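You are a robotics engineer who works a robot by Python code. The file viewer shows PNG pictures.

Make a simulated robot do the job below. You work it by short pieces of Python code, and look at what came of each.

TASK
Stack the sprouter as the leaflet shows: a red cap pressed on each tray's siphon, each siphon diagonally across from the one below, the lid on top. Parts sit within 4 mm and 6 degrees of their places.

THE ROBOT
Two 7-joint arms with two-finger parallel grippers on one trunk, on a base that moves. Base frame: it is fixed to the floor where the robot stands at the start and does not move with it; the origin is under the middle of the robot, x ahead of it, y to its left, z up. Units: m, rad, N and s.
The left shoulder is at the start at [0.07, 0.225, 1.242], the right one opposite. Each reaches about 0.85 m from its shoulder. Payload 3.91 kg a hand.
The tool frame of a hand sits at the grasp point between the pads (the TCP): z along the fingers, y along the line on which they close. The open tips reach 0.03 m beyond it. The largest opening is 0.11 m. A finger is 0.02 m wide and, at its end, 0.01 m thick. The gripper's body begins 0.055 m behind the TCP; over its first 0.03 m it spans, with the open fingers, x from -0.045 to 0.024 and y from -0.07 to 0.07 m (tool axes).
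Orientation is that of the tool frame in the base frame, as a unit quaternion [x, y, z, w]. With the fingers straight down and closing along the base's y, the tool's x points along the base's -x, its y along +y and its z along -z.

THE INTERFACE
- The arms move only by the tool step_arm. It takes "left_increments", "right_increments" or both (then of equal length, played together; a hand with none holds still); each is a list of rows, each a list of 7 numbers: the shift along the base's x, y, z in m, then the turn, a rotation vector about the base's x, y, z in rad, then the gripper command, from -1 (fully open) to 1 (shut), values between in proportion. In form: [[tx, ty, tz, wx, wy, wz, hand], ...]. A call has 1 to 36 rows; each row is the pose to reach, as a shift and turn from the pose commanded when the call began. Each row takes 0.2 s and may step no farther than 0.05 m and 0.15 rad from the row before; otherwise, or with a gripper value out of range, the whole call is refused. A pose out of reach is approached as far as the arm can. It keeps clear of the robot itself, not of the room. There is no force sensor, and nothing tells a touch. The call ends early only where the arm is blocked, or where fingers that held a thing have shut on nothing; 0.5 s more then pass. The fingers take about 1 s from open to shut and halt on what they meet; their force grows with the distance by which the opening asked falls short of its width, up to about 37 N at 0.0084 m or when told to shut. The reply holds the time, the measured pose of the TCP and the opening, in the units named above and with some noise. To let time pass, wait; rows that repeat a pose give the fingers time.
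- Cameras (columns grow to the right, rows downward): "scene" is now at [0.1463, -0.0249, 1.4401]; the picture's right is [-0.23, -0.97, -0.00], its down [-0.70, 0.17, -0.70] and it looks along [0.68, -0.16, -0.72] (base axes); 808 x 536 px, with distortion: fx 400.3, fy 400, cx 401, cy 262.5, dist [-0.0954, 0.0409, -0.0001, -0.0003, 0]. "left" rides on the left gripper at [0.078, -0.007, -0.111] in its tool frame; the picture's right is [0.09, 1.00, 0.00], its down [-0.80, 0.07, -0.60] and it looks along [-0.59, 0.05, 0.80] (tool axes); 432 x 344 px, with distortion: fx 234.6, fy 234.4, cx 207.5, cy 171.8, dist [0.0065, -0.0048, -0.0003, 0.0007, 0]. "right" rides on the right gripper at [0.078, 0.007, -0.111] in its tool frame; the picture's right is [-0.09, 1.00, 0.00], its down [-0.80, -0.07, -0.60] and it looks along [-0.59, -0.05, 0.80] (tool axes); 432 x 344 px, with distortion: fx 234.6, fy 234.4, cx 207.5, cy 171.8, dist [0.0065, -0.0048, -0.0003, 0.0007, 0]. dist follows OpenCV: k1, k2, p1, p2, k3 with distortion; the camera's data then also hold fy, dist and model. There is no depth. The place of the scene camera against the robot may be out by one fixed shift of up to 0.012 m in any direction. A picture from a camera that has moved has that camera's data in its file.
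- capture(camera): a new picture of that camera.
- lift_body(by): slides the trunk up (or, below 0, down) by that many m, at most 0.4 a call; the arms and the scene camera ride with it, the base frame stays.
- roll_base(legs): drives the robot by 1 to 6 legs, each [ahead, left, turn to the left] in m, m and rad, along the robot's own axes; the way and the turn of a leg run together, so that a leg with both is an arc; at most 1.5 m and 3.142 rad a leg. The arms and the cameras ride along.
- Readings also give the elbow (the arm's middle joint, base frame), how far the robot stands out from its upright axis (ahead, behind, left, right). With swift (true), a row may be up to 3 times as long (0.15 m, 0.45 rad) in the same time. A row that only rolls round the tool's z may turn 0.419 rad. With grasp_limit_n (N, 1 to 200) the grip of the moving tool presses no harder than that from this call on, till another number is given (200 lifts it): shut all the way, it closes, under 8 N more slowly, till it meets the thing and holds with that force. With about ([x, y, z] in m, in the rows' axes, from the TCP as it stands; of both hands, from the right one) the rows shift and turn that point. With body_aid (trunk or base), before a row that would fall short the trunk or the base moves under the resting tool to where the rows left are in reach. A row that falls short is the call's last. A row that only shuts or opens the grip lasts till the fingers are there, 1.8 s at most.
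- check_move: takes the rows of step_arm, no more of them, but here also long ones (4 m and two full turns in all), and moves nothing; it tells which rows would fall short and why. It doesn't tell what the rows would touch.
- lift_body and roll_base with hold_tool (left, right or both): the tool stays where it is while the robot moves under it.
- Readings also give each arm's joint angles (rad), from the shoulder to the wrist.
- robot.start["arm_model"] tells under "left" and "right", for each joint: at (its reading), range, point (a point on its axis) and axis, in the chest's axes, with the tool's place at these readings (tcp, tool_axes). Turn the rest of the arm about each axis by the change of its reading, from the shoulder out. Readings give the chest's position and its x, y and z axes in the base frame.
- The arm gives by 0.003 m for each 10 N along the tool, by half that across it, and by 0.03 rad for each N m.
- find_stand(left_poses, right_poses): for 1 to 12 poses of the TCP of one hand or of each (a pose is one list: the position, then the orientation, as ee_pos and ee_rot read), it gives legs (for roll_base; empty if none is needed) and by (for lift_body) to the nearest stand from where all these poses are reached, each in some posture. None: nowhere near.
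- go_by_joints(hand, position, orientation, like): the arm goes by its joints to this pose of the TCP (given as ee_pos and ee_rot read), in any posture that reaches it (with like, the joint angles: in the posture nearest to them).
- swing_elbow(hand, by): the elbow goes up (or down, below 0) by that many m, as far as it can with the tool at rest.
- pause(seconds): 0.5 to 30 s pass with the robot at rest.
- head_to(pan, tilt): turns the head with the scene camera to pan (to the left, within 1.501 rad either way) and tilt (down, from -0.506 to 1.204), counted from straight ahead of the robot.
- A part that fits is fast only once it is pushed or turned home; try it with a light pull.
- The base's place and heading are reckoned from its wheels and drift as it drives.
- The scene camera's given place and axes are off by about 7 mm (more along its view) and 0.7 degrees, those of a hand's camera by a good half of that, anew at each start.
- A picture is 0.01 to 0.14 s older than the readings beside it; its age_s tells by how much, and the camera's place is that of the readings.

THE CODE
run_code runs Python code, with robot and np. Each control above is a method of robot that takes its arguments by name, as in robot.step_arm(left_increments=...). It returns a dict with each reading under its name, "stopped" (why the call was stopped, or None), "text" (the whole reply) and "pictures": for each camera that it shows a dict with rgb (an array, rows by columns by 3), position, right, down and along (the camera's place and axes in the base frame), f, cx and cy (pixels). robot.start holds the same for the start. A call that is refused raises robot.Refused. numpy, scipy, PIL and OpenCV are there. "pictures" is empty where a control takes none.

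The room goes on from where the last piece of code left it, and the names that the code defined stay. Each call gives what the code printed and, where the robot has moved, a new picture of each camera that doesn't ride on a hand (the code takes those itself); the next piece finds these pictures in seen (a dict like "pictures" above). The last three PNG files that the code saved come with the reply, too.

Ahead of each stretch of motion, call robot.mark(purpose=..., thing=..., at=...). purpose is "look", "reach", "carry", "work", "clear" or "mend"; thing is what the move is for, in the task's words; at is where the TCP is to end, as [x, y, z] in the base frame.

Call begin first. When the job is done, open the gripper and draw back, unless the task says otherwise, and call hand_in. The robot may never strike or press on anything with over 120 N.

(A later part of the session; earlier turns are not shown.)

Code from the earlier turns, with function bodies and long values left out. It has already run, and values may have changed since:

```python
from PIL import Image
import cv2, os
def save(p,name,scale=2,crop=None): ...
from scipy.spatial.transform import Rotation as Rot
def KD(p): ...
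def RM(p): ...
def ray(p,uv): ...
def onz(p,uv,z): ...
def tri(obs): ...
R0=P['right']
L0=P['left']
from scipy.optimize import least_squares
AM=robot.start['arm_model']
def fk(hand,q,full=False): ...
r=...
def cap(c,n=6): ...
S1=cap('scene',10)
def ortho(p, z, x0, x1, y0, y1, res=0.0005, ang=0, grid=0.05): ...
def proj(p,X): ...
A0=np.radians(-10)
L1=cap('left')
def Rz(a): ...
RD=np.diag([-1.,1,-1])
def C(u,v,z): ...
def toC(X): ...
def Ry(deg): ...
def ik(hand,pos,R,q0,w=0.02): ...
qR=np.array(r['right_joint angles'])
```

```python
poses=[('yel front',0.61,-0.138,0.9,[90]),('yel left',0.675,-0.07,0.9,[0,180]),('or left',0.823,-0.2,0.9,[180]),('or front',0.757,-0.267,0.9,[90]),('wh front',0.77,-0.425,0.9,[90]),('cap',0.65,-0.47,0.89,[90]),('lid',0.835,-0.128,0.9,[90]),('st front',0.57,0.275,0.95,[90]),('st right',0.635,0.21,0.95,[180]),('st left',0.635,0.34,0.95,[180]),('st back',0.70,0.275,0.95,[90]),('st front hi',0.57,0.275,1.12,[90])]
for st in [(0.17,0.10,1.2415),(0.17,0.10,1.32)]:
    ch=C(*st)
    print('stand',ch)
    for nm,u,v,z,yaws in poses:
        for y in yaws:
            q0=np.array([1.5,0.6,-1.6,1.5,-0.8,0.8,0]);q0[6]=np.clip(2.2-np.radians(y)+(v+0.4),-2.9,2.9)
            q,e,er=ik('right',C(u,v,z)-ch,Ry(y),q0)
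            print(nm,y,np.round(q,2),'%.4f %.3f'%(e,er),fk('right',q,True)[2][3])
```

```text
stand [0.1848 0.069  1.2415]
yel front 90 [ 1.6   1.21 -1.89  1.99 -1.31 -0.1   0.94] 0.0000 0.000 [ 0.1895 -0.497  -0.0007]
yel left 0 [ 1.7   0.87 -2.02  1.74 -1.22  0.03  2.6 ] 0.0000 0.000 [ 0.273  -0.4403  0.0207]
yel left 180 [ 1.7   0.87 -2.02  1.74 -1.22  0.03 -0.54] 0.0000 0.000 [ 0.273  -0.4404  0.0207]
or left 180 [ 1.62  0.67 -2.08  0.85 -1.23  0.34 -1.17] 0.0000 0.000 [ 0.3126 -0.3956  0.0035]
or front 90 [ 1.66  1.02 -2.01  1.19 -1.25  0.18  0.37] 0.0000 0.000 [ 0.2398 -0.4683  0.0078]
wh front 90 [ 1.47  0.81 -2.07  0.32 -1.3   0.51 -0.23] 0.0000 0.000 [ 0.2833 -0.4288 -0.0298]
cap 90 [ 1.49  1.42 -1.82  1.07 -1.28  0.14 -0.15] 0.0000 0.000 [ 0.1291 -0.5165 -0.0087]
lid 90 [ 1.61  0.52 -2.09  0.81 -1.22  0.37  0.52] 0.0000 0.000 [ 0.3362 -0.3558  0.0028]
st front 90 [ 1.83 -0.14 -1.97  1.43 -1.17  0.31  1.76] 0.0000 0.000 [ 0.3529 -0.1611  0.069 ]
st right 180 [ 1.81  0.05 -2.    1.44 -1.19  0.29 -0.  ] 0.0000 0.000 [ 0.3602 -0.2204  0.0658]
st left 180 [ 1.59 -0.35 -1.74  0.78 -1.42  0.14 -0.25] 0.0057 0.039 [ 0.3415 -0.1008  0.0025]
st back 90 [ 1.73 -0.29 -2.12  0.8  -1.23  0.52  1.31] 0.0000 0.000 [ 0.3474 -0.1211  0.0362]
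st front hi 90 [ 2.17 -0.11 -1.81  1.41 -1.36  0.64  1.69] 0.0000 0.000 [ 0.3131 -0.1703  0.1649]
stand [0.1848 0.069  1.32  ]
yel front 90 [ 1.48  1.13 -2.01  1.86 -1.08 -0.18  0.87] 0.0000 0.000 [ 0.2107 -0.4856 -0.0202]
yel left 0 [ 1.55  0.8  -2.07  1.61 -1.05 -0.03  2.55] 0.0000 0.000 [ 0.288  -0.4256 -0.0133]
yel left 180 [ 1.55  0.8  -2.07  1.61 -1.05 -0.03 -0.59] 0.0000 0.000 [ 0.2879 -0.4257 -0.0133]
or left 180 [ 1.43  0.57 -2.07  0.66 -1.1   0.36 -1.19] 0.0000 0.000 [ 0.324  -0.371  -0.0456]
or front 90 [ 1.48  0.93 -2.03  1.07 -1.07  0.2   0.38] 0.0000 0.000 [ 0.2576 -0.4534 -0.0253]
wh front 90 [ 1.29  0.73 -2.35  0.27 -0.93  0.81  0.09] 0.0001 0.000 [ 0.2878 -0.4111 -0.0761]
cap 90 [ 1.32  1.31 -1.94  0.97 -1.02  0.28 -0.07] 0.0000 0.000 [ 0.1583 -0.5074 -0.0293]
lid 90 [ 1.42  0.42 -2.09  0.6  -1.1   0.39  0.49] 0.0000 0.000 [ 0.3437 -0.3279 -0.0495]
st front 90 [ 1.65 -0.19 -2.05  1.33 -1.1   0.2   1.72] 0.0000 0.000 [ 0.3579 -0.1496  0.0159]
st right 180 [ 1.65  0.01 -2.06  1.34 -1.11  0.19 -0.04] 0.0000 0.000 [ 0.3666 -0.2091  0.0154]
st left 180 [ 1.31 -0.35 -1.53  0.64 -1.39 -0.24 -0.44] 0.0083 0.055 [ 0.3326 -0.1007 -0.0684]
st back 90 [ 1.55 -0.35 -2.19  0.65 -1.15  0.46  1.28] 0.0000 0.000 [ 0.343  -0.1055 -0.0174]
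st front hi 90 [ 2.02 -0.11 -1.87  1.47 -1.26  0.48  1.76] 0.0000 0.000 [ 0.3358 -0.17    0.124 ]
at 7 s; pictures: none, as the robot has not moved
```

```python
print(toC(onz(S1,[(229,481),(624,452)],0)))
for z in (0.15,0.3,0.5,0.9): print(z,onz(L0,[(467/2.5,2),(480/2.5,4),(565/2.5,7),(604/2.5,0.5)],z))
HD=np.radians(10)
ch=C(0.20,0.07,1.2415);print(ch)
def ikw(u,v,z,y,q0=None,R=None):
    if q0 is None:
        q0=np.array([1.5,0.6,-1.6,1.5,-0.8,0.8,0]);q0[6]=np.clip(2.2-np.radians(y)+(v+0.4),-2.9,2.9)
    return ik('right',Rz(-HD)@(C(u,v,z)-ch),Rz(-HD)@(Ry(y) if R is None else R),q0)
for nm,u,v,z,yaws in poses+[('or back',0.89,-0.267,0.9,[90]),('or right',0.823,-0.333,0.9,[180]),('bl left',0.677,-0.215,0.9,[0]),('pre',0.675,-0.07,1.08,[180]),('cap2',0.615,-0.41,0.89,[90])]:
    for y in yaws:
        q,e,er=ikw(u,v,z,y)
        print(nm,y,np.round(q,2),'%.4f %.3f'%(e,er),fk('right',q,True)[2][3])
R1=cap('right',10)
save(R1,'r.png',3)
save(S1,'hand.png',7,(595,220,785,340))
```

```text
[[ 0.5606  0.5564  0.    ]
 [ 0.566  -0.8144  0.    ]]
0.15 [[ 0.2472 -0.0812  0.15  ]
 [ 0.2517 -0.0608  0.15  ]
 [ 0.2498  0.0723  0.15  ]
 [ 0.2243  0.1296  0.15  ]]
0.3 [[ 0.2448 -0.0709  0.3   ]
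 [ 0.2488 -0.0533  0.3   ]
 [ 0.2471  0.0621  0.3   ]
 [ 0.225   0.1118  0.3   ]]
0.5 [[ 0.2417 -0.0572  0.5   ]
 [ 0.2448 -0.0432  0.5   ]
 [ 0.2435  0.0485  0.5   ]
 [ 0.2259  0.088   0.5   ]]
0.9 [[ 0.2355 -0.0298  0.9   ]
 [ 0.237  -0.023   0.9   ]
 [ 0.2363  0.0214  0.9   ]
 [ 0.2278  0.0405  0.9   ]]
[0.2091 0.0342 1.2415]
yel front 90 [ 1.44  1.5  -1.74  2.22 -1.33 -0.19  1.05] 0.0000 0.000 [ 0.1077 -0.5203 -0.0077]
yel left 0 [ 1.63  1.15 -1.92  1.98 -1.29 -0.09  2.73] 0.0000 0.000 [ 0.2059 -0.4891  0.0028]
yel left 180 [ 1.63  1.15 -1.92  1.98 -1.29 -0.09 -0.41] 0.0000 0.000 [ 0.2058 -0.4891  0.0027]
or left 180 [ 1.65  1.1  -1.97  1.29 -1.26  0.13 -1.02] 0.0000 0.000 [ 0.2188 -0.4818  0.0057]
or front 90 [ 1.52  1.42 -1.78  1.52 -1.32  0.01  0.46] 0.0000 0.000 [ 0.1314 -0.5161 -0.0058]
wh front 90 [ 1.5   1.43 -1.8   1.02 -1.31  0.15 -0.04] 0.0000 0.000 [ 0.1275 -0.5169 -0.0075]
cap 90 [ 1.2   1.83 -1.64  1.41 -1.17  0.16 -0.03] 0.0000 0.000 [ 0.0135 -0.5179  0.0202]
lid 90 [ 1.67  0.93 -2.03  1.27 -1.23  0.17  0.71] 0.0000 0.000 [ 0.2604 -0.4522  0.0126]
st front 90 [ 1.84 -0.02 -1.96  1.58 -1.17  0.26  1.95] 0.0000 0.000 [ 0.3576 -0.1984  0.0724]
st right 180 [ 1.83  0.22 -1.99  1.64 -1.19  0.23  0.19] 0.0000 0.000 [ 0.3557 -0.2697  0.0689]
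st left 180 [ 1.78 -0.25 -2.04  1.05 -1.2   0.43  0.11] 0.0000 0.000 [ 0.3489 -0.132   0.0511]
st back 90 [ 1.77 -0.03 -2.04  1.13 -1.21  0.39  1.53] 0.0000 0.000 [ 0.3615 -0.1943  0.0525]
st front hi 90 [ 2.17  0.02 -1.79  1.57 -1.36  0.6   1.89] 0.0000 0.000 [ 0.3167 -0.2098  0.1672]
or back 90 [ 1.57  0.87 -2.05  0.67 -1.26  0.37  0.22] 0.0000 0.000 [ 0.2746 -0.4396 -0.0075]
or right 180 [ 1.6   1.22 -1.93  1.03 -1.29  0.18 -1.39] 0.0000 0.000 [ 0.1862 -0.4985 -0.0024]
bl left 0 [ 1.42  1.56 -1.69  1.93 -1.32 -0.09  2.28] 0.0000 0.000 [ 0.0902 -0.5223 -0.0046]
pre 180 [ 2.54  1.04 -2.38  2.1  -1.42  0.42 -0.32] 0.0000 0.000 [ 0.1716 -0.4735  0.129 ]
cap2 90 [ 1.16  1.95 -1.63  1.74 -1.12  0.08  0.15] 0.0000 0.000 [-0.0184 -0.5087  0.0368]
at 7 s; pictures: r.png, hand.png
```

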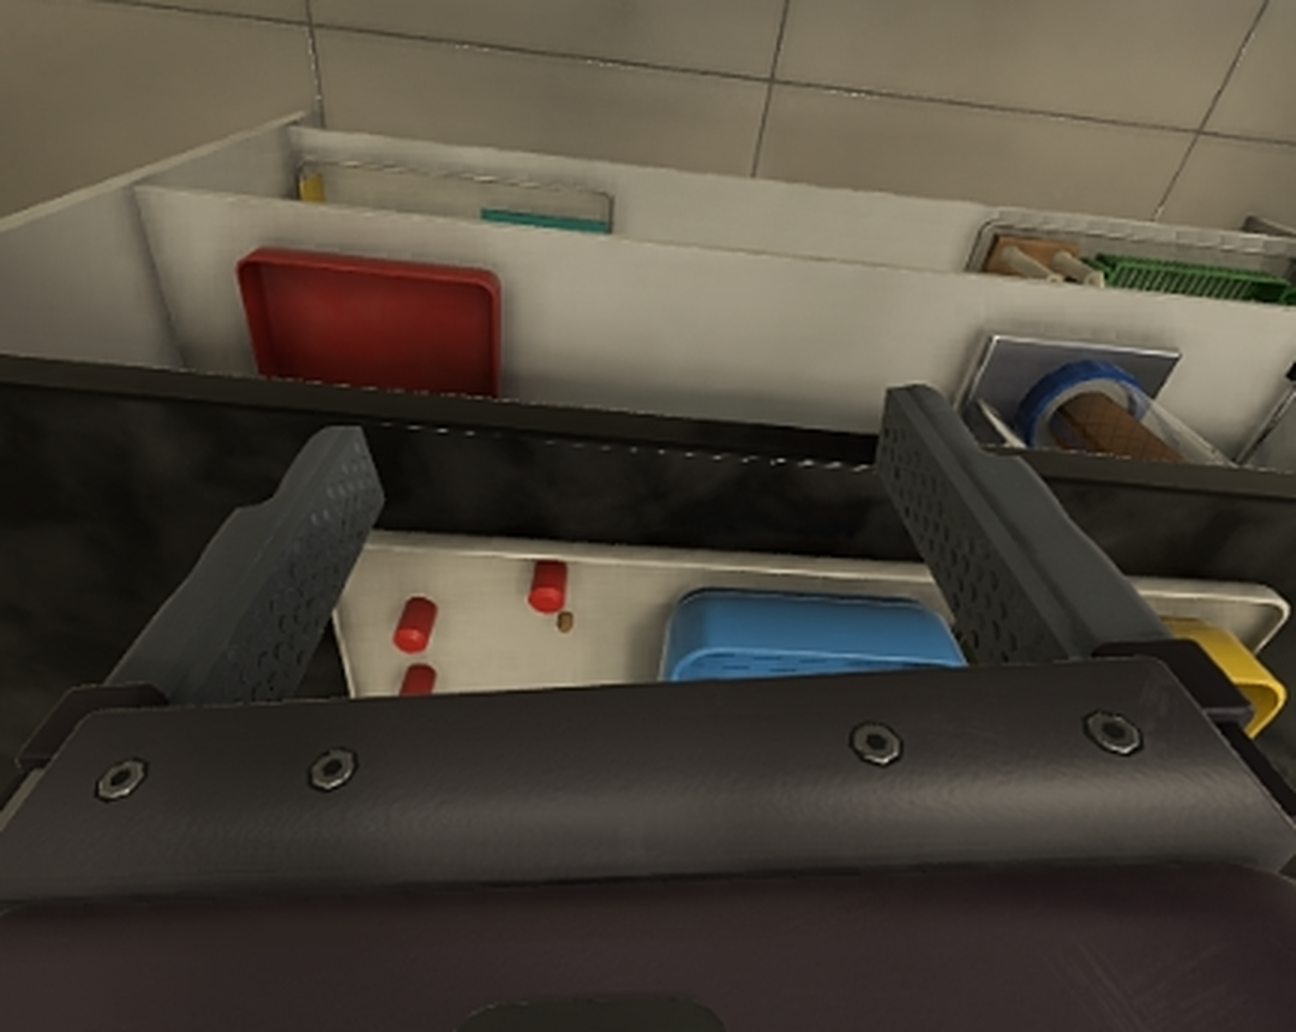

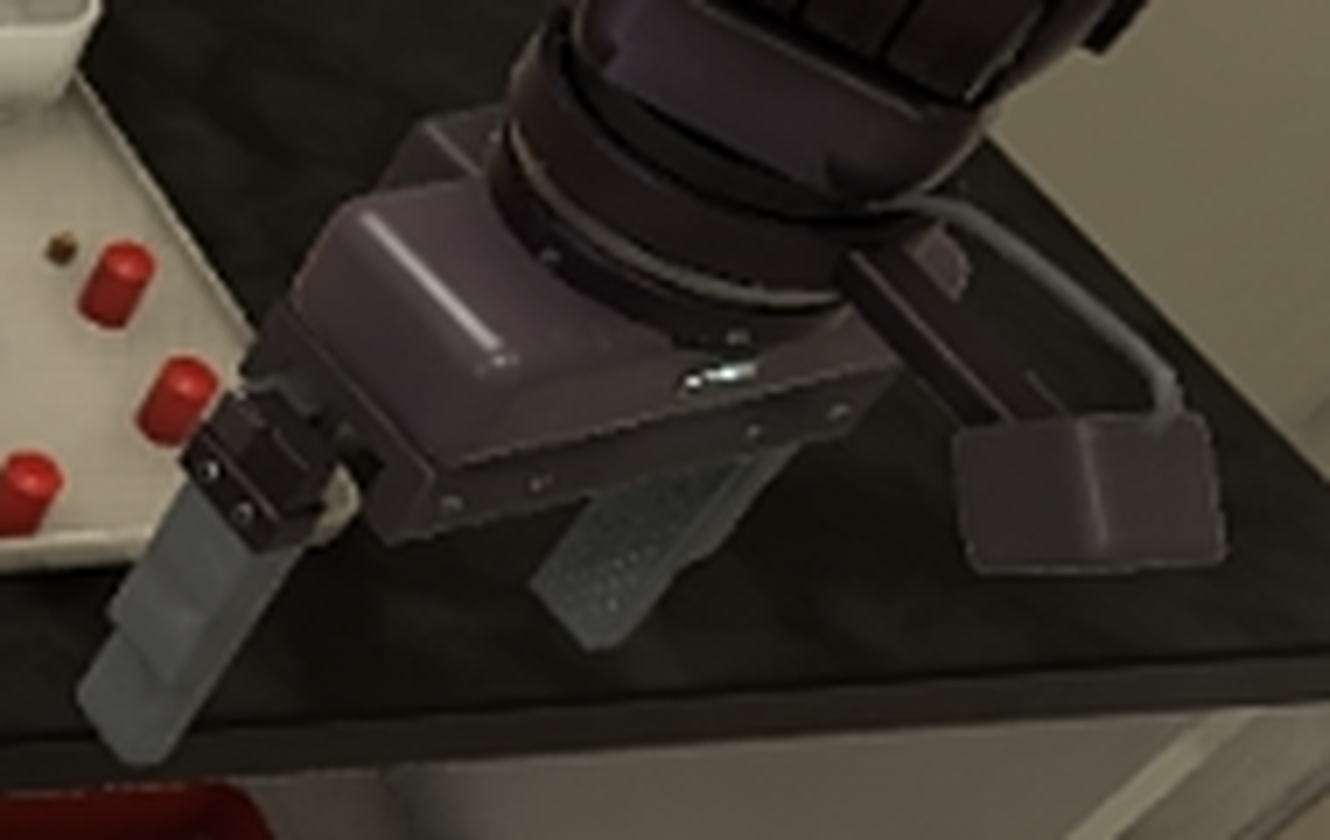

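```python
robot.mark(purpose="reach",thing="the yellow tray (stand at the counter)",at=[round(float(x),3) for x in C(0.735,-0.2,1.0)])
r=robot.roll_base(legs=[[0.2115,0.016,0.1745]])
print(r['text'])
robot.mark(purpose="look",thing="the sprouter's parts and base",at=r['right_ee_pos'])
r=robot.head_to(pan=-0.58,tilt=0.92)
print(r['text'])
```

```text
t: 8.5
left_ee_pos: [0.485, 0.5594, 1.0492]
left_ee_rot: [-0.084, 0.997, 0.0, -0.001]
left_gripper_width: 0.11
left_joint angles: [0.03, 2.295, -0.346, 2.014, -0.969, 0.524, 2.037]
left_elbow: [0.2141, 0.4974, 1.4341]
right_ee_pos: [0.6836, -0.3525, 0.9987]
right_ee_rot: [-0.085, 0.996, -0.001, -0.003]
right_gripper_width: 0.1101
right_joint angles: [-0.267, 2.066, -0.042, 1.861, -1.105, 0.363, 2.005]
right_elbow: [0.4134, -0.4251, 1.3709]
trunk travel left (down, up): [-0.737, 0.203]
robot x, y, heading: [0.209, 0.0347, 0.174]
stands out: [0.453, 0.265, 0.54, 0.562]
chest position: [0.2158, 0.0385, 1.2417]
chest axes: [[0.9858, 0.1678, -0.0062], [-0.1678, 0.9858, -0.0006], [0.006, 0.0016, 1.0]]
head pan, tilt: [-0.236, 0.794]
t: 9.7
left_ee_pos: [0.4865, 0.5596, 1.0493]
left_ee_rot: [-0.084, 0.997, 0.001, 0.0]
left_gripper_width: 0.11
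left_joint angles: [0.014, 2.293, -0.335, 2.005, -0.969, 0.525, 2.039]
left_elbow: [0.2147, 0.4988, 1.4344]
right_ee_pos: [0.6817, -0.3539, 0.9988]
right_ee_rot: [-0.084, 0.996, 0.0, -0.001]
right_gripper_width: 0.1101
right_joint angles: [-0.284, 2.07, -0.031, 1.852, -1.101, 0.367, 2.007]
right_elbow: [0.4152, -0.4251, 1.3726]
trunk travel left (down, up): [-0.737, 0.203]
robot x, y, heading: [0.2089, 0.0347, 0.172]
stands out: [0.451, 0.265, 0.54, 0.562]
chest position: [0.2121, 0.0367, 1.2414]
chest axes: [[0.9859, 0.1676, -0.0031], [-0.1676, 0.9859, 0.0001], [0.0031, 0.0005, 1.0]]
head pan, tilt: [-0.579, 0.92]
at 10 s; pictures: scene
```

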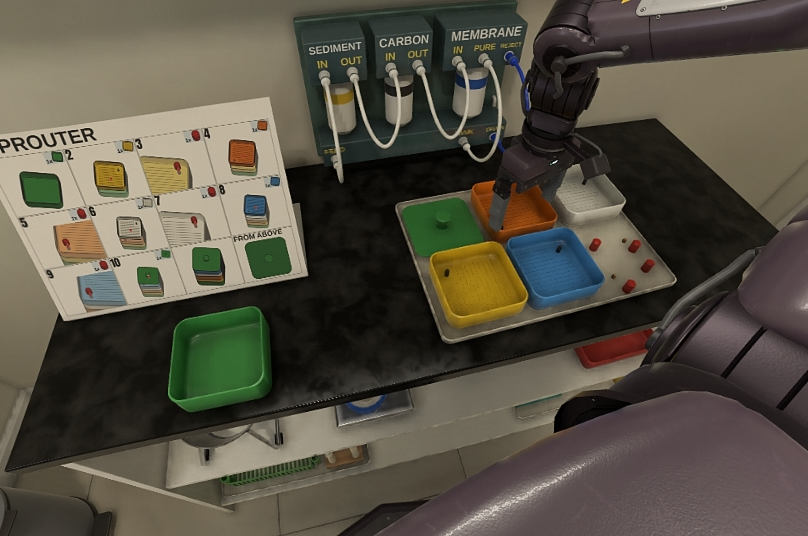

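```python
def cap(c,n=6):
    rs=[robot.capture(camera=c) for _ in range(n)]
    ps=[x['pictures'][c] for x in rs]
    p=dict(ps[-1]); p['f32']=np.mean([q['rgb'].astype(np.float32) for q in ps],0); p['rgb']=np.clip(p['f32']+.5,0,255).astype(np.uint8)
    for k in ['position','right','down','along']: p[k]=np.mean([q[k] for q in ps],0)
    p['cam']=c
    p['spread']=np.ptp([q['position'] for q in ps],axis=0)
    if 'right_ee_pos' in rs[-1]:
        p['tcp']=np.mean([x['right_ee_pos'] for x in rs],0)
        p['Rt']=Rot.from_quat([x['right_ee_rot'] for x in rs]).mean().as_matrix()
        p['w']=np.mean([x['right_gripper_width'] for x in rs])
        p['q']=rs[-1]['right_joint angles']
    p['text']=rs[-1]['text']
    return p
S2=cap('scene',8);R2=cap('right',8)
print(S2['text'],S2['spread'],R2['spread'])
save(R2,'r.png',3)
save(S2,'trays.png',5,(390,160,690,350))
save(S2,'leaf.png',4.5,(0,90,320,420))
```

```text
taken [0. 0. 0.] [0. 0. 0.]
at 10 s; pictures: r.png, trays.png, leaf.png
```

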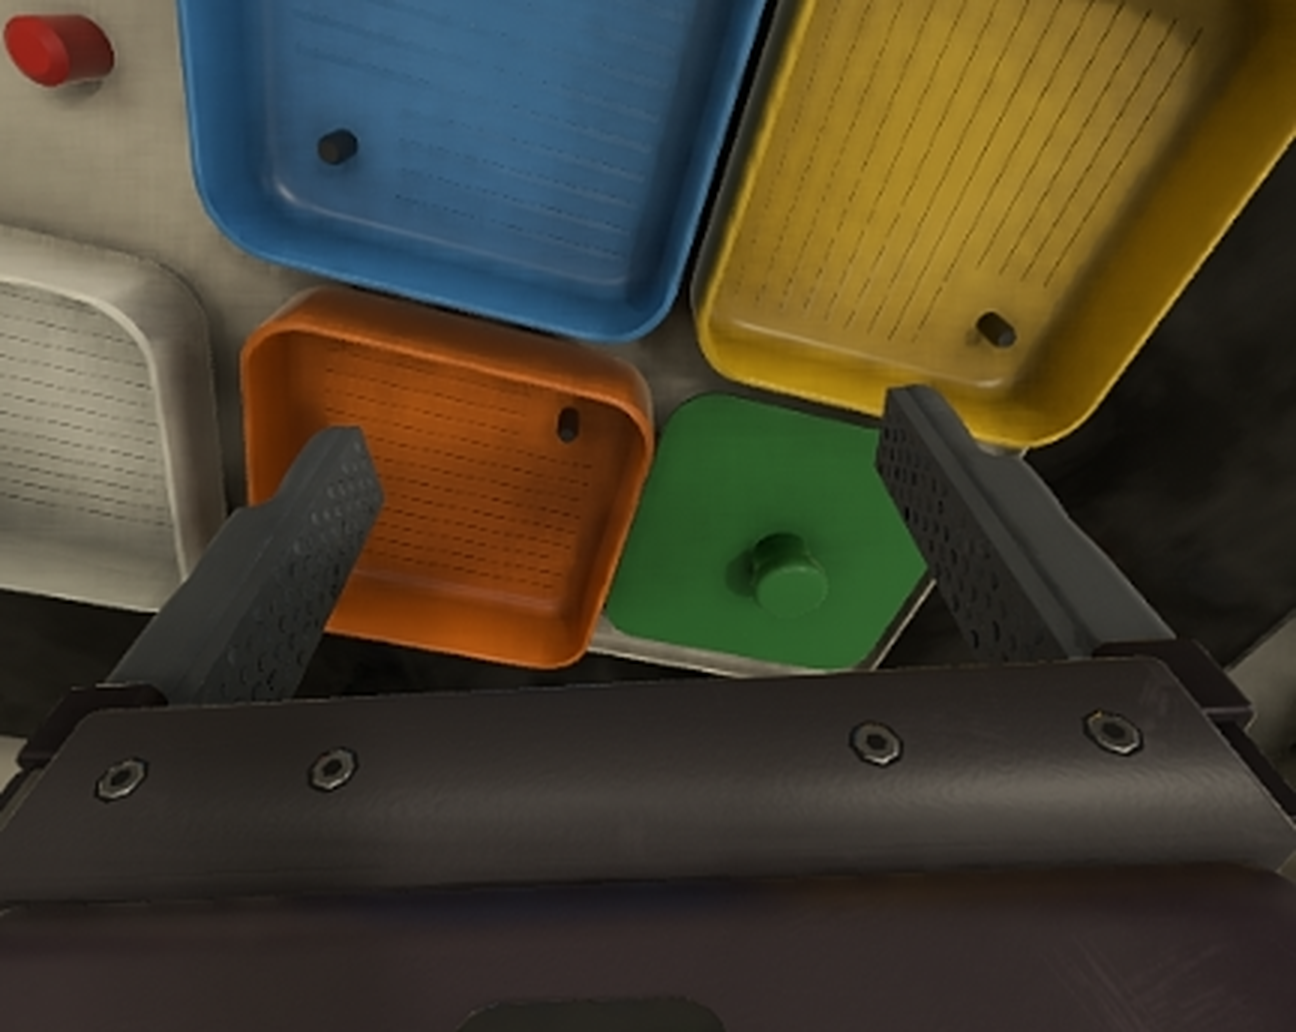

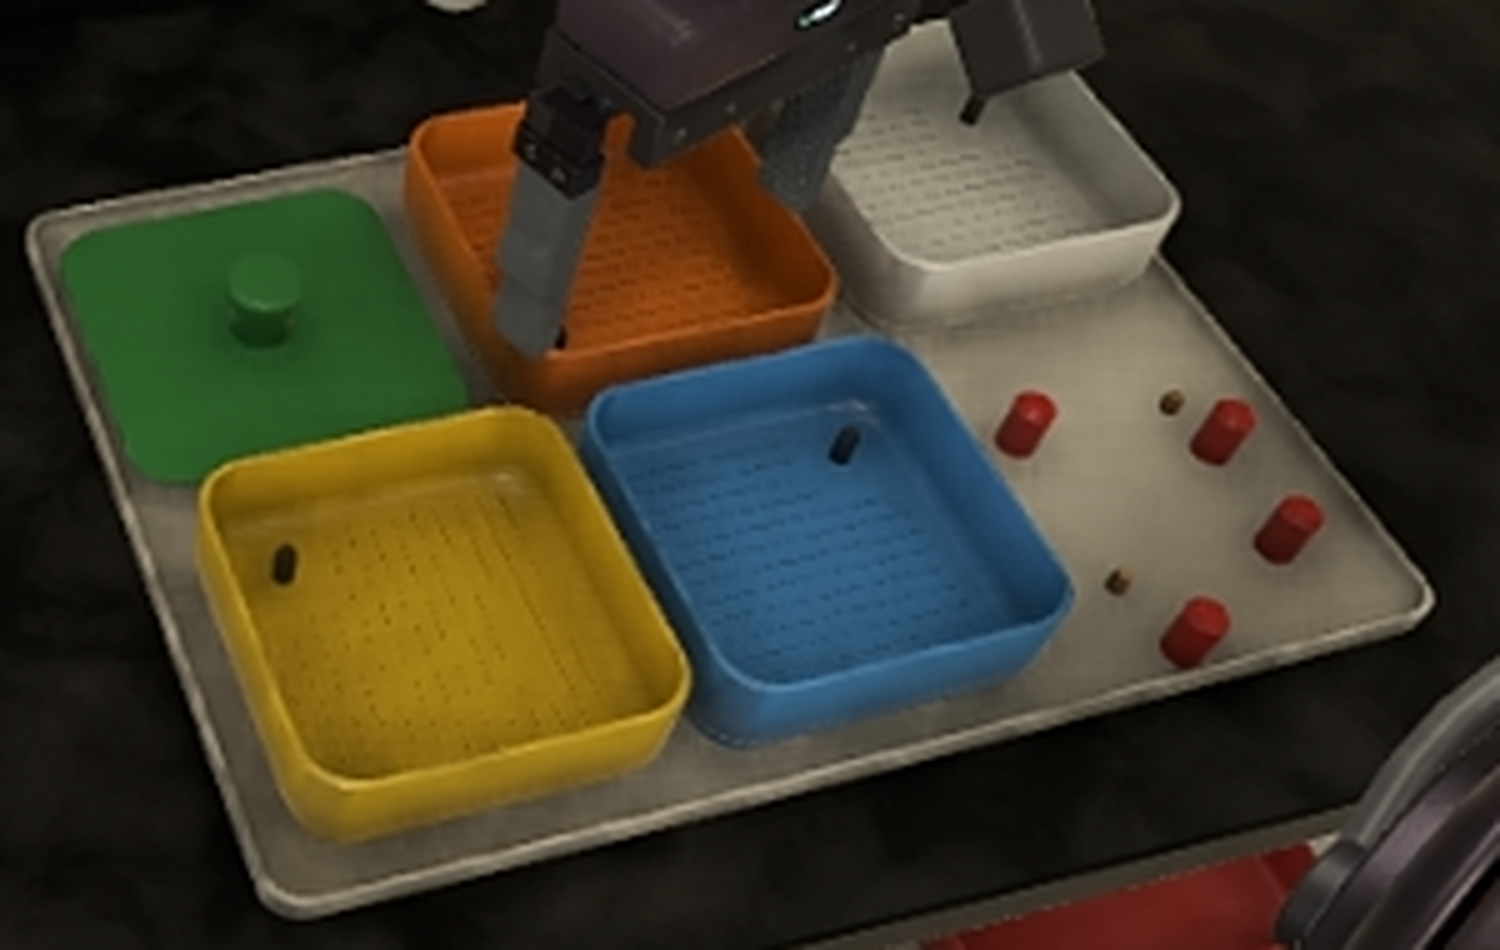

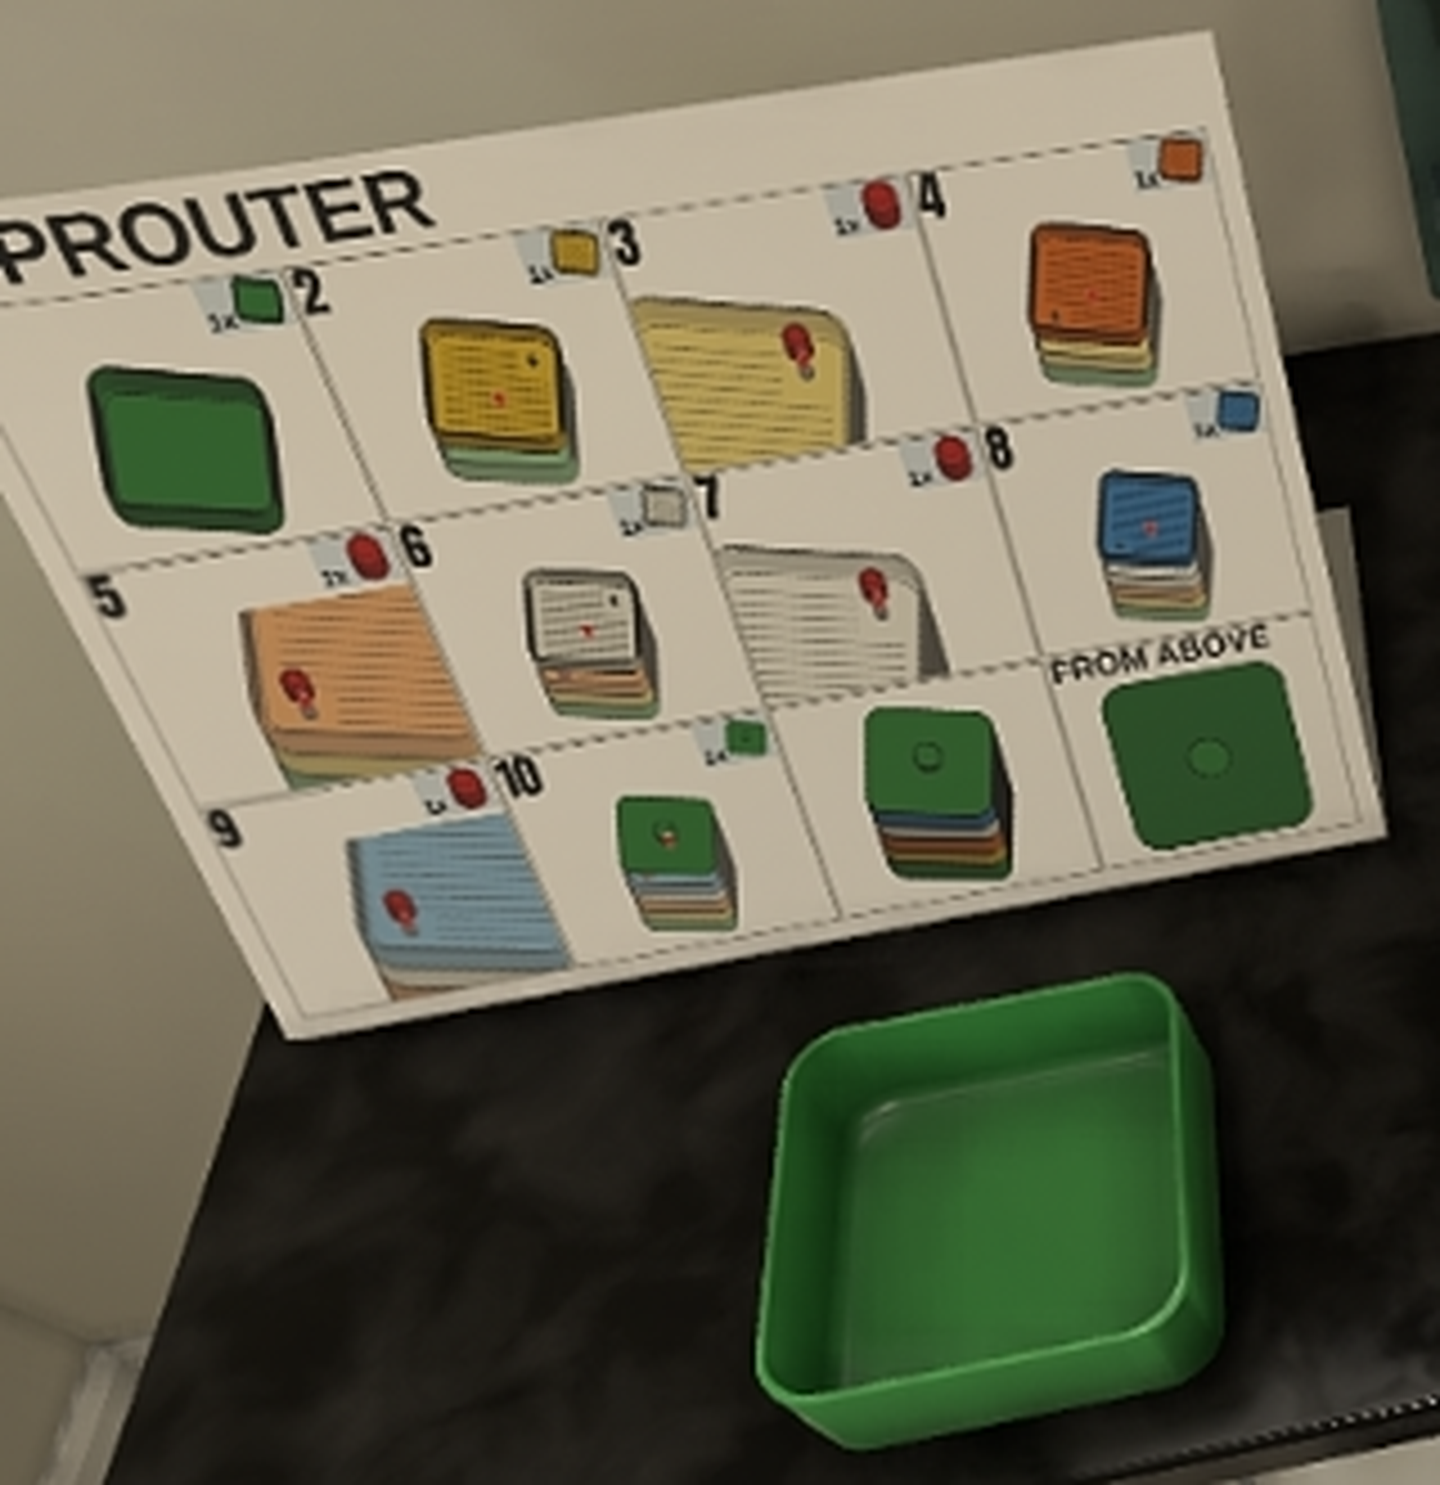

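```python
def s2(x,y): return (390+x/5-.5,160+y/5-.5)
def h3(x,y): return (x/3-.5,y/3-.5)
for nm,a,b in [('ysi top',s2(287,553),h3(1003,336)),('ysi bot',s2(283,576),h3(988,323)),('bsi top',s2(850,434),h3(332,151)),('bsi bot',s2(840,456),h3(344,143)),('knob',s2(265,283),h3(790,588)),('cap top',s2(1035,408),h3(36,50)),('cap bot',s2(1018,440),h3(82,46))]:
    X,e=tri([(S2,a),(R2,b)]);print(nm,toC(X),e)
PAIRS=[(R0,robot.start),(R2,r)]
for p,x in PAIRS:
    Rt=Rot.from_quat(x['right_ee_rot']).as_matrix()
    print(Rt.T@(p['position']-x['right_ee_pos']),(RM(p)@Rt).ravel())
print(r['right_ee_pos'],r['right_ee_rot'])
cur=np.array(r['right_ee_pos']);Rc=Rot.from_quat(r['right_ee_rot']).as_matrix()
tg=C(0.675,-0.07,1.0)
n=20
rows=[list((tg-cur)*k/n)+[0,0,np.radians(160.3)*k/n,0.3] for k in range(1,n+1)]
c=robot.check_move(right_increments=rows);print(c)
```

```text
ysi top [ 0.71   -0.1015  0.8764] [array([-1. , -1.6]), array([-0.2, -3.2])]
ysi bot [ 0.7101 -0.1012  0.8632] [array([-1.1, -1.7]), array([-0.2, -3.3])]
bsi top [ 0.7156 -0.3271  0.8657] [array([0.9, 0.3]), array([1.4, 1.6])]
bsi bot [ 0.7154 -0.3274  0.8528] [array([0.9, 0.3]), array([1.4, 1.6])]
knob [ 0.8298 -0.1309  0.8831] [array([-0.6, -2.2]), array([ 0.3, -3.4])]
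cap top [ 0.709  -0.4041  0.8697] [array([ 2.6, -0.5]), array([6.8, 3.1])]
cap bot [ 0.7088 -0.4041  0.8503] [array([ 2.1, -0.3]), array([5. , 2.7])]
[ 0.0794  0.0087 -0.1112] [-0.0888  0.996   0.001  -0.7994 -0.0707 -0.5966 -0.5942 -0.0538  0.8025]
[ 0.0805  0.0076 -0.1111] [-0.0893  0.996  -0.0004 -0.801  -0.072  -0.5943 -0.5919 -0.0528  0.8043]
[0.6817, -0.3539, 0.9988] [-0.084, 0.996, 0.0, -0.001]
{'stopped': None, 'text': 'every row is in reach', 'every row is in reach': '', 'pictures': {}}
at 10 s; pictures: scene
```

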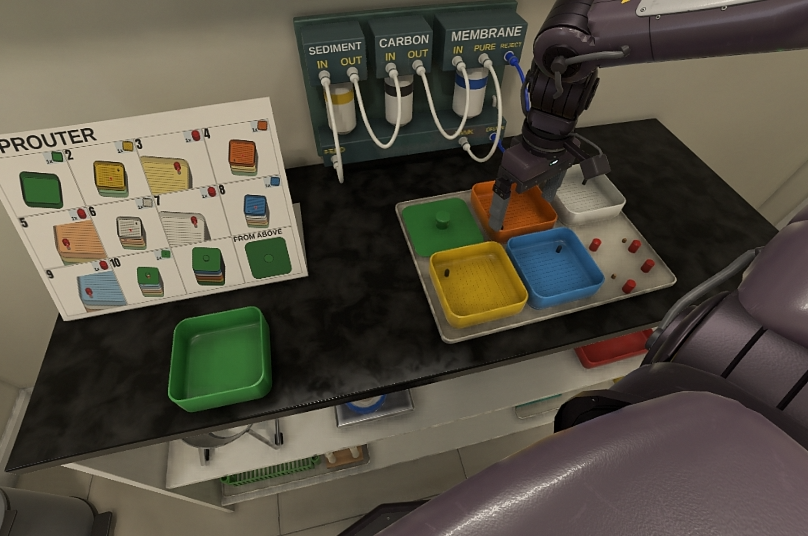

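```python
def chk(wps,cur,Rc):
    rows=[]
    for (u,v,z,y) in wps:
        rows.append(list(C(u,v,z)-cur)+list(Rot.from_matrix(Ry(y)@Rc.T).as_rotvec())+[0.])
    return robot.check_move(right_increments=rows)['text']
print(chk([(0.7,-0.14,1.0,100),(0.675,-0.07,1.0,180),(0.675,-0.07,0.9,180),(0.675,-0.07,0.98,180),(0.68,0.1,1.0,135),(0.70,0.275,0.99,90),(0.70,0.275,0.955,90)],cur,Rc))
```

```text
right hand would fall short: row 6, 7 (row 6: joint 1, 2 at its end (1 is at the shoulder); short by 0.178 m and 0.803 rad; another posture of the arm reaches the last pose; with body_aid the robot looks for a place from which the rows are in reach)
at 10 s; pictures: scene
```

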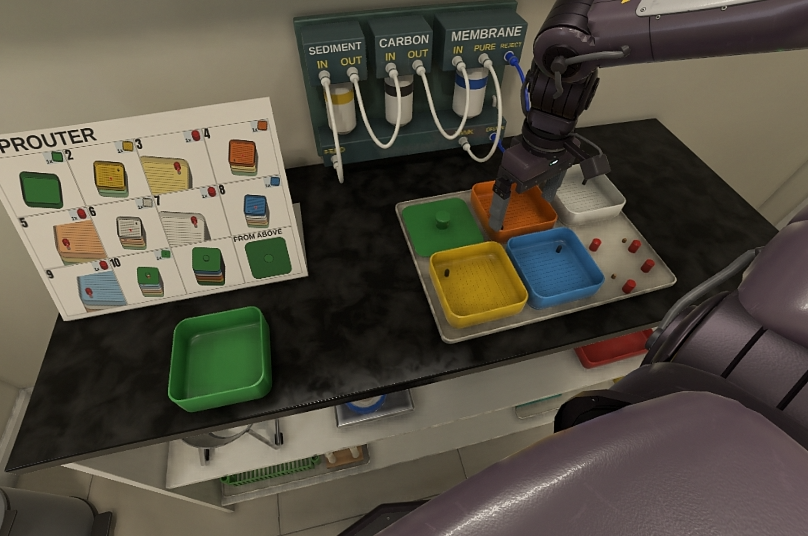

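```python
q1,e,er=ikw(0.672,-0.072,1.02,180);print(q1,e,er)
q0=np.array(r['right_joint angles'])
for s in np.linspace(0,1,11):
    p,R,pts=fk('right',q0+(q1-q0)*s,True)
    W=lambda x: toC(Rz(HD)@x+ch)
    print(round(s,1),W(p),W(p+R@[0,0.06,0.03])[2].round(3),W(p+R@[0,-0.06,0.03])[2].round(3),W(p+R@[0.1,0,-0.1]),W(pts[3]))
```

```text
[ 2.2419  1.1343 -2.2138  2.1082 -1.4161  0.2215 -0.3196] 3.6920519265861327e-05 7.573073343736924e-05
0.0 [ 0.7299 -0.2288  1.0023] 0.972 0.972 [ 0.6356 -0.2631  1.102 ] [ 0.4841 -0.3438  1.3747]
0.1 [ 0.7116 -0.2489  0.9979] 0.971 0.965 [ 0.6224 -0.3018  1.0941] [ 0.4548 -0.3694  1.356 ]
0.2 [ 0.6943 -0.2455  0.9844] 0.962 0.948 [ 0.6156 -0.3211  1.0744] [ 0.4361 -0.3876  1.3282]
0.3 [ 0.6812 -0.2219  0.9692] 0.95 0.93 [ 0.6203 -0.3212  1.0495] [ 0.43   -0.3977  1.2967]
0.4 [ 0.6724 -0.1849  0.9584] 0.94 0.92 [ 0.6375 -0.3035  1.0271] [ 0.4362 -0.3997  1.2673]
0.5 [ 0.6662 -0.1424  0.9551] 0.935 0.92 [ 0.6645 -0.2711  1.0137] [ 0.4527 -0.3946  1.2452]
0.6 [ 0.6612 -0.1026  0.959 ] 0.933 0.929 [ 0.6962 -0.2283  1.0136] [ 0.4759 -0.3838  1.2345]
0.7 [ 0.6575 -0.0721  0.9684] 0.936 0.944 [ 0.7264 -0.1807  1.0274] [ 0.5012 -0.3694  1.2374]
0.8 [ 0.657  -0.0557  0.9814] 0.945 0.96 [ 0.7502 -0.1346  1.0527] [ 0.5233 -0.3534  1.2543]
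0.9 [ 0.6616 -0.0555  0.998 ] 0.962 0.975 [ 0.7652 -0.0965  1.085 ] [ 0.5377 -0.338   1.2835]
1.0 [ 0.672 -0.072  1.02 ] 0.99 0.99 [ 0.772 -0.072  1.12 ] [ 0.5402 -0.325   1.3215]
at 10 s; pictures: none, as the robot has not moved
```

```python
ch=np.array([0.2121,0.0367,1.2414+0.06]);HD=0.1684
for nm,u,v,z,yaws in poses+[('or back',0.89,-0.267,0.9,[90]),('or right',0.823,-0.333,0.9,[180]),('bl left',0.677,-0.215,0.9,[0]),('pre',0.675,-0.07,1.02,[180]),('cap2',0.615,-0.41,0.89,[90]),('cap2 hi',0.615,-0.41,1.0,[90]),('mid hi',0.635,0.0,1.13,[90])]:
    for y in yaws:
        q,e,er=ikw(u,v,z,y)
        print(nm,y,np.round(q,2),'%.4f %.3f'%(e,er),fk('right',q,True)[2][3])
q1,e,er=ikw(0.672,-0.072,1.03,180);print(q1,e,er)
for s in np.linspace(0,1,11):
    p,R,pts=fk('right',q0+(q1-q0)*s,True)
    W=lambda x: toC(Rz(HD)@x+ch)
    print(round(s,1),W(p),W(p+R@[0,0.06,0.03])[2].round(3),W(p+R@[0,-0.06,0.03])[2].round(3),W(p+R@[0.1,0,-0.1]),W(pts[3]))
```

```text
yel front 90 [ 1.36  1.43 -1.88  2.12 -1.13 -0.28  0.97] 0.0000 0.000 [ 0.1256 -0.5168 -0.0177]
yel left 0 [ 1.53  1.09 -2.    1.89 -1.13 -0.16  2.68] 0.0000 0.000 [ 0.22   -0.4808 -0.0134]
yel left 180 [ 1.53  1.09 -2.    1.89 -1.13 -0.16 -0.46] 0.0000 0.000 [ 0.2199 -0.4809 -0.0134]
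or left 180 [ 1.52  1.04 -2.01  1.22 -1.11  0.14 -1.02] 0.0000 0.000 [ 0.2328 -0.4727 -0.0148]
or front 90 [ 1.44  1.35 -1.88  1.46 -1.13  0.02  0.46] 0.0000 0.000 [ 0.1488 -0.5113 -0.0157]
wh front 90 [ 1.38  1.35 -1.91  0.96 -1.11  0.26  0.02] 0.0000 0.000 [ 0.1479 -0.5113 -0.021 ]
cap 90 [ 1.18  1.73 -1.82  1.34 -0.97  0.2   0.01] 0.0000 0.000 [ 0.0395 -0.522   0.0071]
lid 90 [ 1.54  0.88 -2.05  1.19 -1.1   0.16  0.7 ] 0.0000 0.000 [ 0.2717 -0.442  -0.0131]
st front 90 [ 1.71 -0.05 -2.03  1.52 -1.11  0.16  1.92] 0.0000 0.000 [ 0.3637 -0.1894  0.0334]
st right 180 [ 1.71  0.19 -2.04  1.58 -1.12  0.13  0.16] 0.0000 0.000 [ 0.3631 -0.2613  0.0326]
st left 180 [ 1.64 -0.27 -2.08  0.99 -1.15  0.35  0.09] 0.0000 0.000 [ 0.3507 -0.1247  0.0122]
st back 90 [ 1.65 -0.06 -2.08  1.07 -1.15  0.31  1.52] 0.0000 0.000 [ 0.3649 -0.1872  0.0151]
st front hi 90 [ 2.06  0.02 -1.84  1.62 -1.29  0.48  1.95] 0.0000 0.000 [ 0.3343 -0.2096  0.1372]
or back 90 [ 1.4   0.78 -2.04  0.53 -1.15  0.43  0.21] 0.0000 0.000 [ 0.2882 -0.4207 -0.0446]
or right 180 [ 1.45  1.15 -1.98  0.96 -1.12  0.25 -1.36] 0.0000 0.000 [ 0.203  -0.4896 -0.0224]
bl left 0 [ 1.36  1.49 -1.82  1.84 -1.13 -0.14  2.24] 0.0000 0.000 [ 0.1087 -0.52   -0.0129]
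pre 180 [ 1.82  1.18 -1.92  2.06 -1.42  0.03 -0.36] 0.0000 0.000 [ 0.1964 -0.4926  0.0269]
cap2 90 [ 1.13  1.84 -1.79  1.65 -0.93  0.07  0.16] 0.0000 0.000 [ 0.0087 -0.5168  0.0232]
cap2 hi 90 [ 1.19  2.01 -1.49  1.78 -1.28  0.1   0.14] 0.0000 0.000 [-0.0338 -0.5029  0.043 ]
mid hi 90 [ 2.28  0.93 -2.06  2.19 -1.42  0.39  1.54] 0.0000 0.000 [ 0.2193 -0.4522  0.1208]
[ 1.9008  1.1836 -1.9871  2.0802 -1.4161  0.0575 -0.3528] 2.075632787126817e-05 9.238965038033189e-05
0.0 [ 0.7305 -0.2291  1.0622] 1.032 1.032 [ 0.6361 -0.2628  1.1619] [ 0.4841 -0.3426  1.4346]
0.1 [ 0.7134 -0.251   1.0551] 1.027 1.023 [ 0.6243 -0.302   1.1523] [ 0.4582 -0.3659  1.4169]
0.2 [ 0.6964 -0.2531  1.0398] 1.015 1.005 [ 0.6179 -0.3248  1.1331] [ 0.4408 -0.3831  1.3916]
0.3 [ 0.6827 -0.2377  1.022 ] 1.0 0.985 [ 0.6212 -0.3308  1.1089] [ 0.4333 -0.3936  1.3627]
0.4 [ 0.6729 -0.2091  1.0064] 0.985 0.969 [ 0.6356 -0.3205  1.0852] [ 0.4361 -0.3974  1.3343]
0.5 [ 0.6663 -0.1733  0.9964] 0.974 0.961 [ 0.6598 -0.2953  1.0676] [ 0.4481 -0.3948  1.3103]
0.6 [ 0.6619 -0.1363  0.9929] 0.967 0.962 [ 0.69   -0.2577  1.06  ] [ 0.4671 -0.3867  1.2941]
0.7 [ 0.6594 -0.104   0.9955] 0.965 0.969 [ 0.7207 -0.2112  1.0643] [ 0.4903 -0.3743  1.2882]
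0.8 [ 0.6592 -0.0808  1.0027] 0.968 0.979 [ 0.7467 -0.1609  1.0798] [ 0.5142 -0.3593  1.2936]
0.9 [ 0.663  -0.0697  1.014 ] 0.979 0.989 [ 0.7641 -0.1124  1.1032] [ 0.5351 -0.343   1.3105]
1.0 [ 0.672 -0.072  1.03 ] 1.0 1.0 [ 0.772 -0.072  1.13 ] [ 0.5496 -0.327   1.3375]
at 10 s; pictures: none, as the robot has not moved
```

```python
def L3(x): return [round(float(a),4) for a in x]
robot.mark(purpose="reach",thing="the yellow tray",at=L3(C(0.672,-0.072,1.03)))
r=robot.lift_body(by=0.06);print(r['text'])
import time
time.sleep(1.0)
S3=cap('scene',6);R3=cap('right',6);PAIRS.append((R3,r));print(S3['spread'],R3['spread'])
r=robot.go_by_joints(hand='right',position=L3(C(0.672,-0.072,1.03)),orientation=L3(Rot.from_matrix(Ry(180)).as_quat()),like=L3(q1))
print(r['text'])
```

```text
t: 11.0
left_ee_pos: [0.4842, 0.5588, 1.1097]
left_ee_rot: [-0.084, 0.997, 0.0, 0.0]
left_gripper_width: 0.11
left_joint angles: [0.014, 2.293, -0.335, 2.007, -0.969, 0.524, 2.039]
left_elbow: [0.2125, 0.4978, 1.4967]
right_ee_pos: [0.6808, -0.3536, 1.0578]
right_ee_rot: [-0.084, 0.996, 0.0, -0.001]
right_gripper_width: 0.1101
right_joint angles: [-0.284, 2.068, -0.03, 1.854, -1.103, 0.363, 2.005]
right_elbow: [0.4174, -0.4277, 1.4351]
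trunk travel left (down, up): [-0.797, 0.143]
robot x, y, heading: [0.2089, 0.0347, 0.174]
stands out: [0.451, 0.265, 0.539, 0.562]
chest position: [0.2119, 0.0368, 1.3008]
chest axes: [[0.9858, 0.1676, -0.0032], [-0.1676, 0.9858, 0.0001], [0.0031, 0.0004, 1.0]]
head pan, tilt: [-0.579, 0.92]
[0. 0. 0.] [0. 0. 0.]
t: 16.4
left_ee_pos: [0.4844, 0.5597, 1.1091]
left_ee_rot: [-0.084, 0.997, 0.0, 0.0]
left_gripper_width: 0.11
left_joint angles: [0.021, 2.299, -0.335, 2.007, -0.972, 0.531, 2.037]
left_elbow: [0.2173, 0.4984, 1.4946]
right_ee_pos: [0.6491, -0.1879, 1.0299]
right_ee_rot: [0.996, -0.089, -0.001, -0.001]
right_gripper_width: 0.1101
right_joint angles: [1.876, 1.194, -1.936, 2.094, -1.445, 0.056, -0.342]
right_elbow: [0.4835, -0.4209, 1.3308]
trunk travel left (down, up): [-0.797, 0.143]
robot x, y, heading: [0.2089, 0.0347, 0.174]
stands out: [0.495, 0.265, 0.54, 0.57]
chest position: [0.2112, 0.037, 1.2992]
chest axes: [[0.9858, 0.1676, -0.0029], [-0.1676, 0.9858, -0.0003], [0.0028, 0.0007, 1.0]]
head pan, tilt: [-0.579, 0.92]
at 16 s; pictures: scene
```

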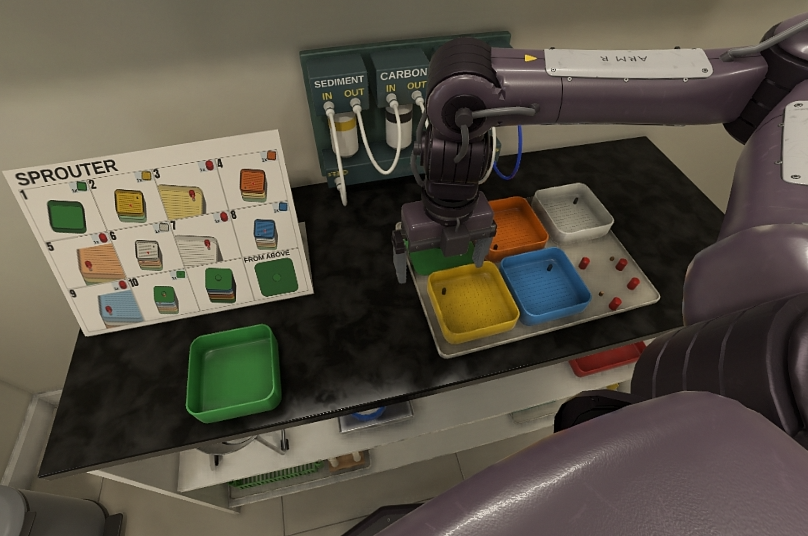

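```python
S4=cap('scene',6);R4=cap('right',6);PAIRS.append((R4,r))
save(R3,'r3.png',3);save(R4,'r4.png',3);save(S4,'s4.png',5,(380,170,680,370))
for p,x in PAIRS:
    Rt=Rot.from_quat(x['right_ee_rot']).as_matrix()
    print(Rt.T@(p['position']-x['right_ee_pos']),(RM(p)@Rt).ravel())
for p in (S2,S3,S4,R2,R3,R4): print(p['position'],p['right'],p['along'])
```

```text
[ 0.0794  0.0087 -0.1112] [-0.0888  0.996   0.001  -0.7994 -0.0707 -0.5966 -0.5942 -0.0538  0.8025]
[ 0.0805  0.0076 -0.1111] [-0.0893  0.996  -0.0004 -0.801  -0.072  -0.5943 -0.5919 -0.0528  0.8043]
[ 0.0788  0.0072 -0.1109] [-0.0879  0.9961 -0.002  -0.8016 -0.0719 -0.5935 -0.5913 -0.0505  0.8048]
[ 0.0754  0.0068 -0.1111] [-0.0875  0.9962 -0.0023 -0.8009 -0.0717 -0.5945 -0.5923 -0.0501  0.8041]
[0.3408 0.0104 1.4287] [-0.4    -0.9165  0.0017] [ 0.5532 -0.2429 -0.7969]
[0.341  0.0104 1.4887] [-0.4    -0.9165  0.0017] [ 0.5531 -0.2428 -0.7969]
[0.3405 0.0109 1.4862] [-0.4    -0.9165  0.0018] [ 0.5534 -0.2431 -0.7967]
[ 0.6013 -0.3599  1.1101] [-0.0788  0.9969  0.0003] [ 0.5908  0.047  -0.8055]
[ 0.6021 -0.3597  1.1689] [-0.0802  0.9968  0.002 ] [ 0.5898  0.0491 -0.806 ]
[ 0.7223 -0.2082  1.1408] [-0.2627 -0.9649  0.0007] [-0.5755  0.1561 -0.8027]
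at 16 s; pictures: r3.png, r4.png, s4.png
```

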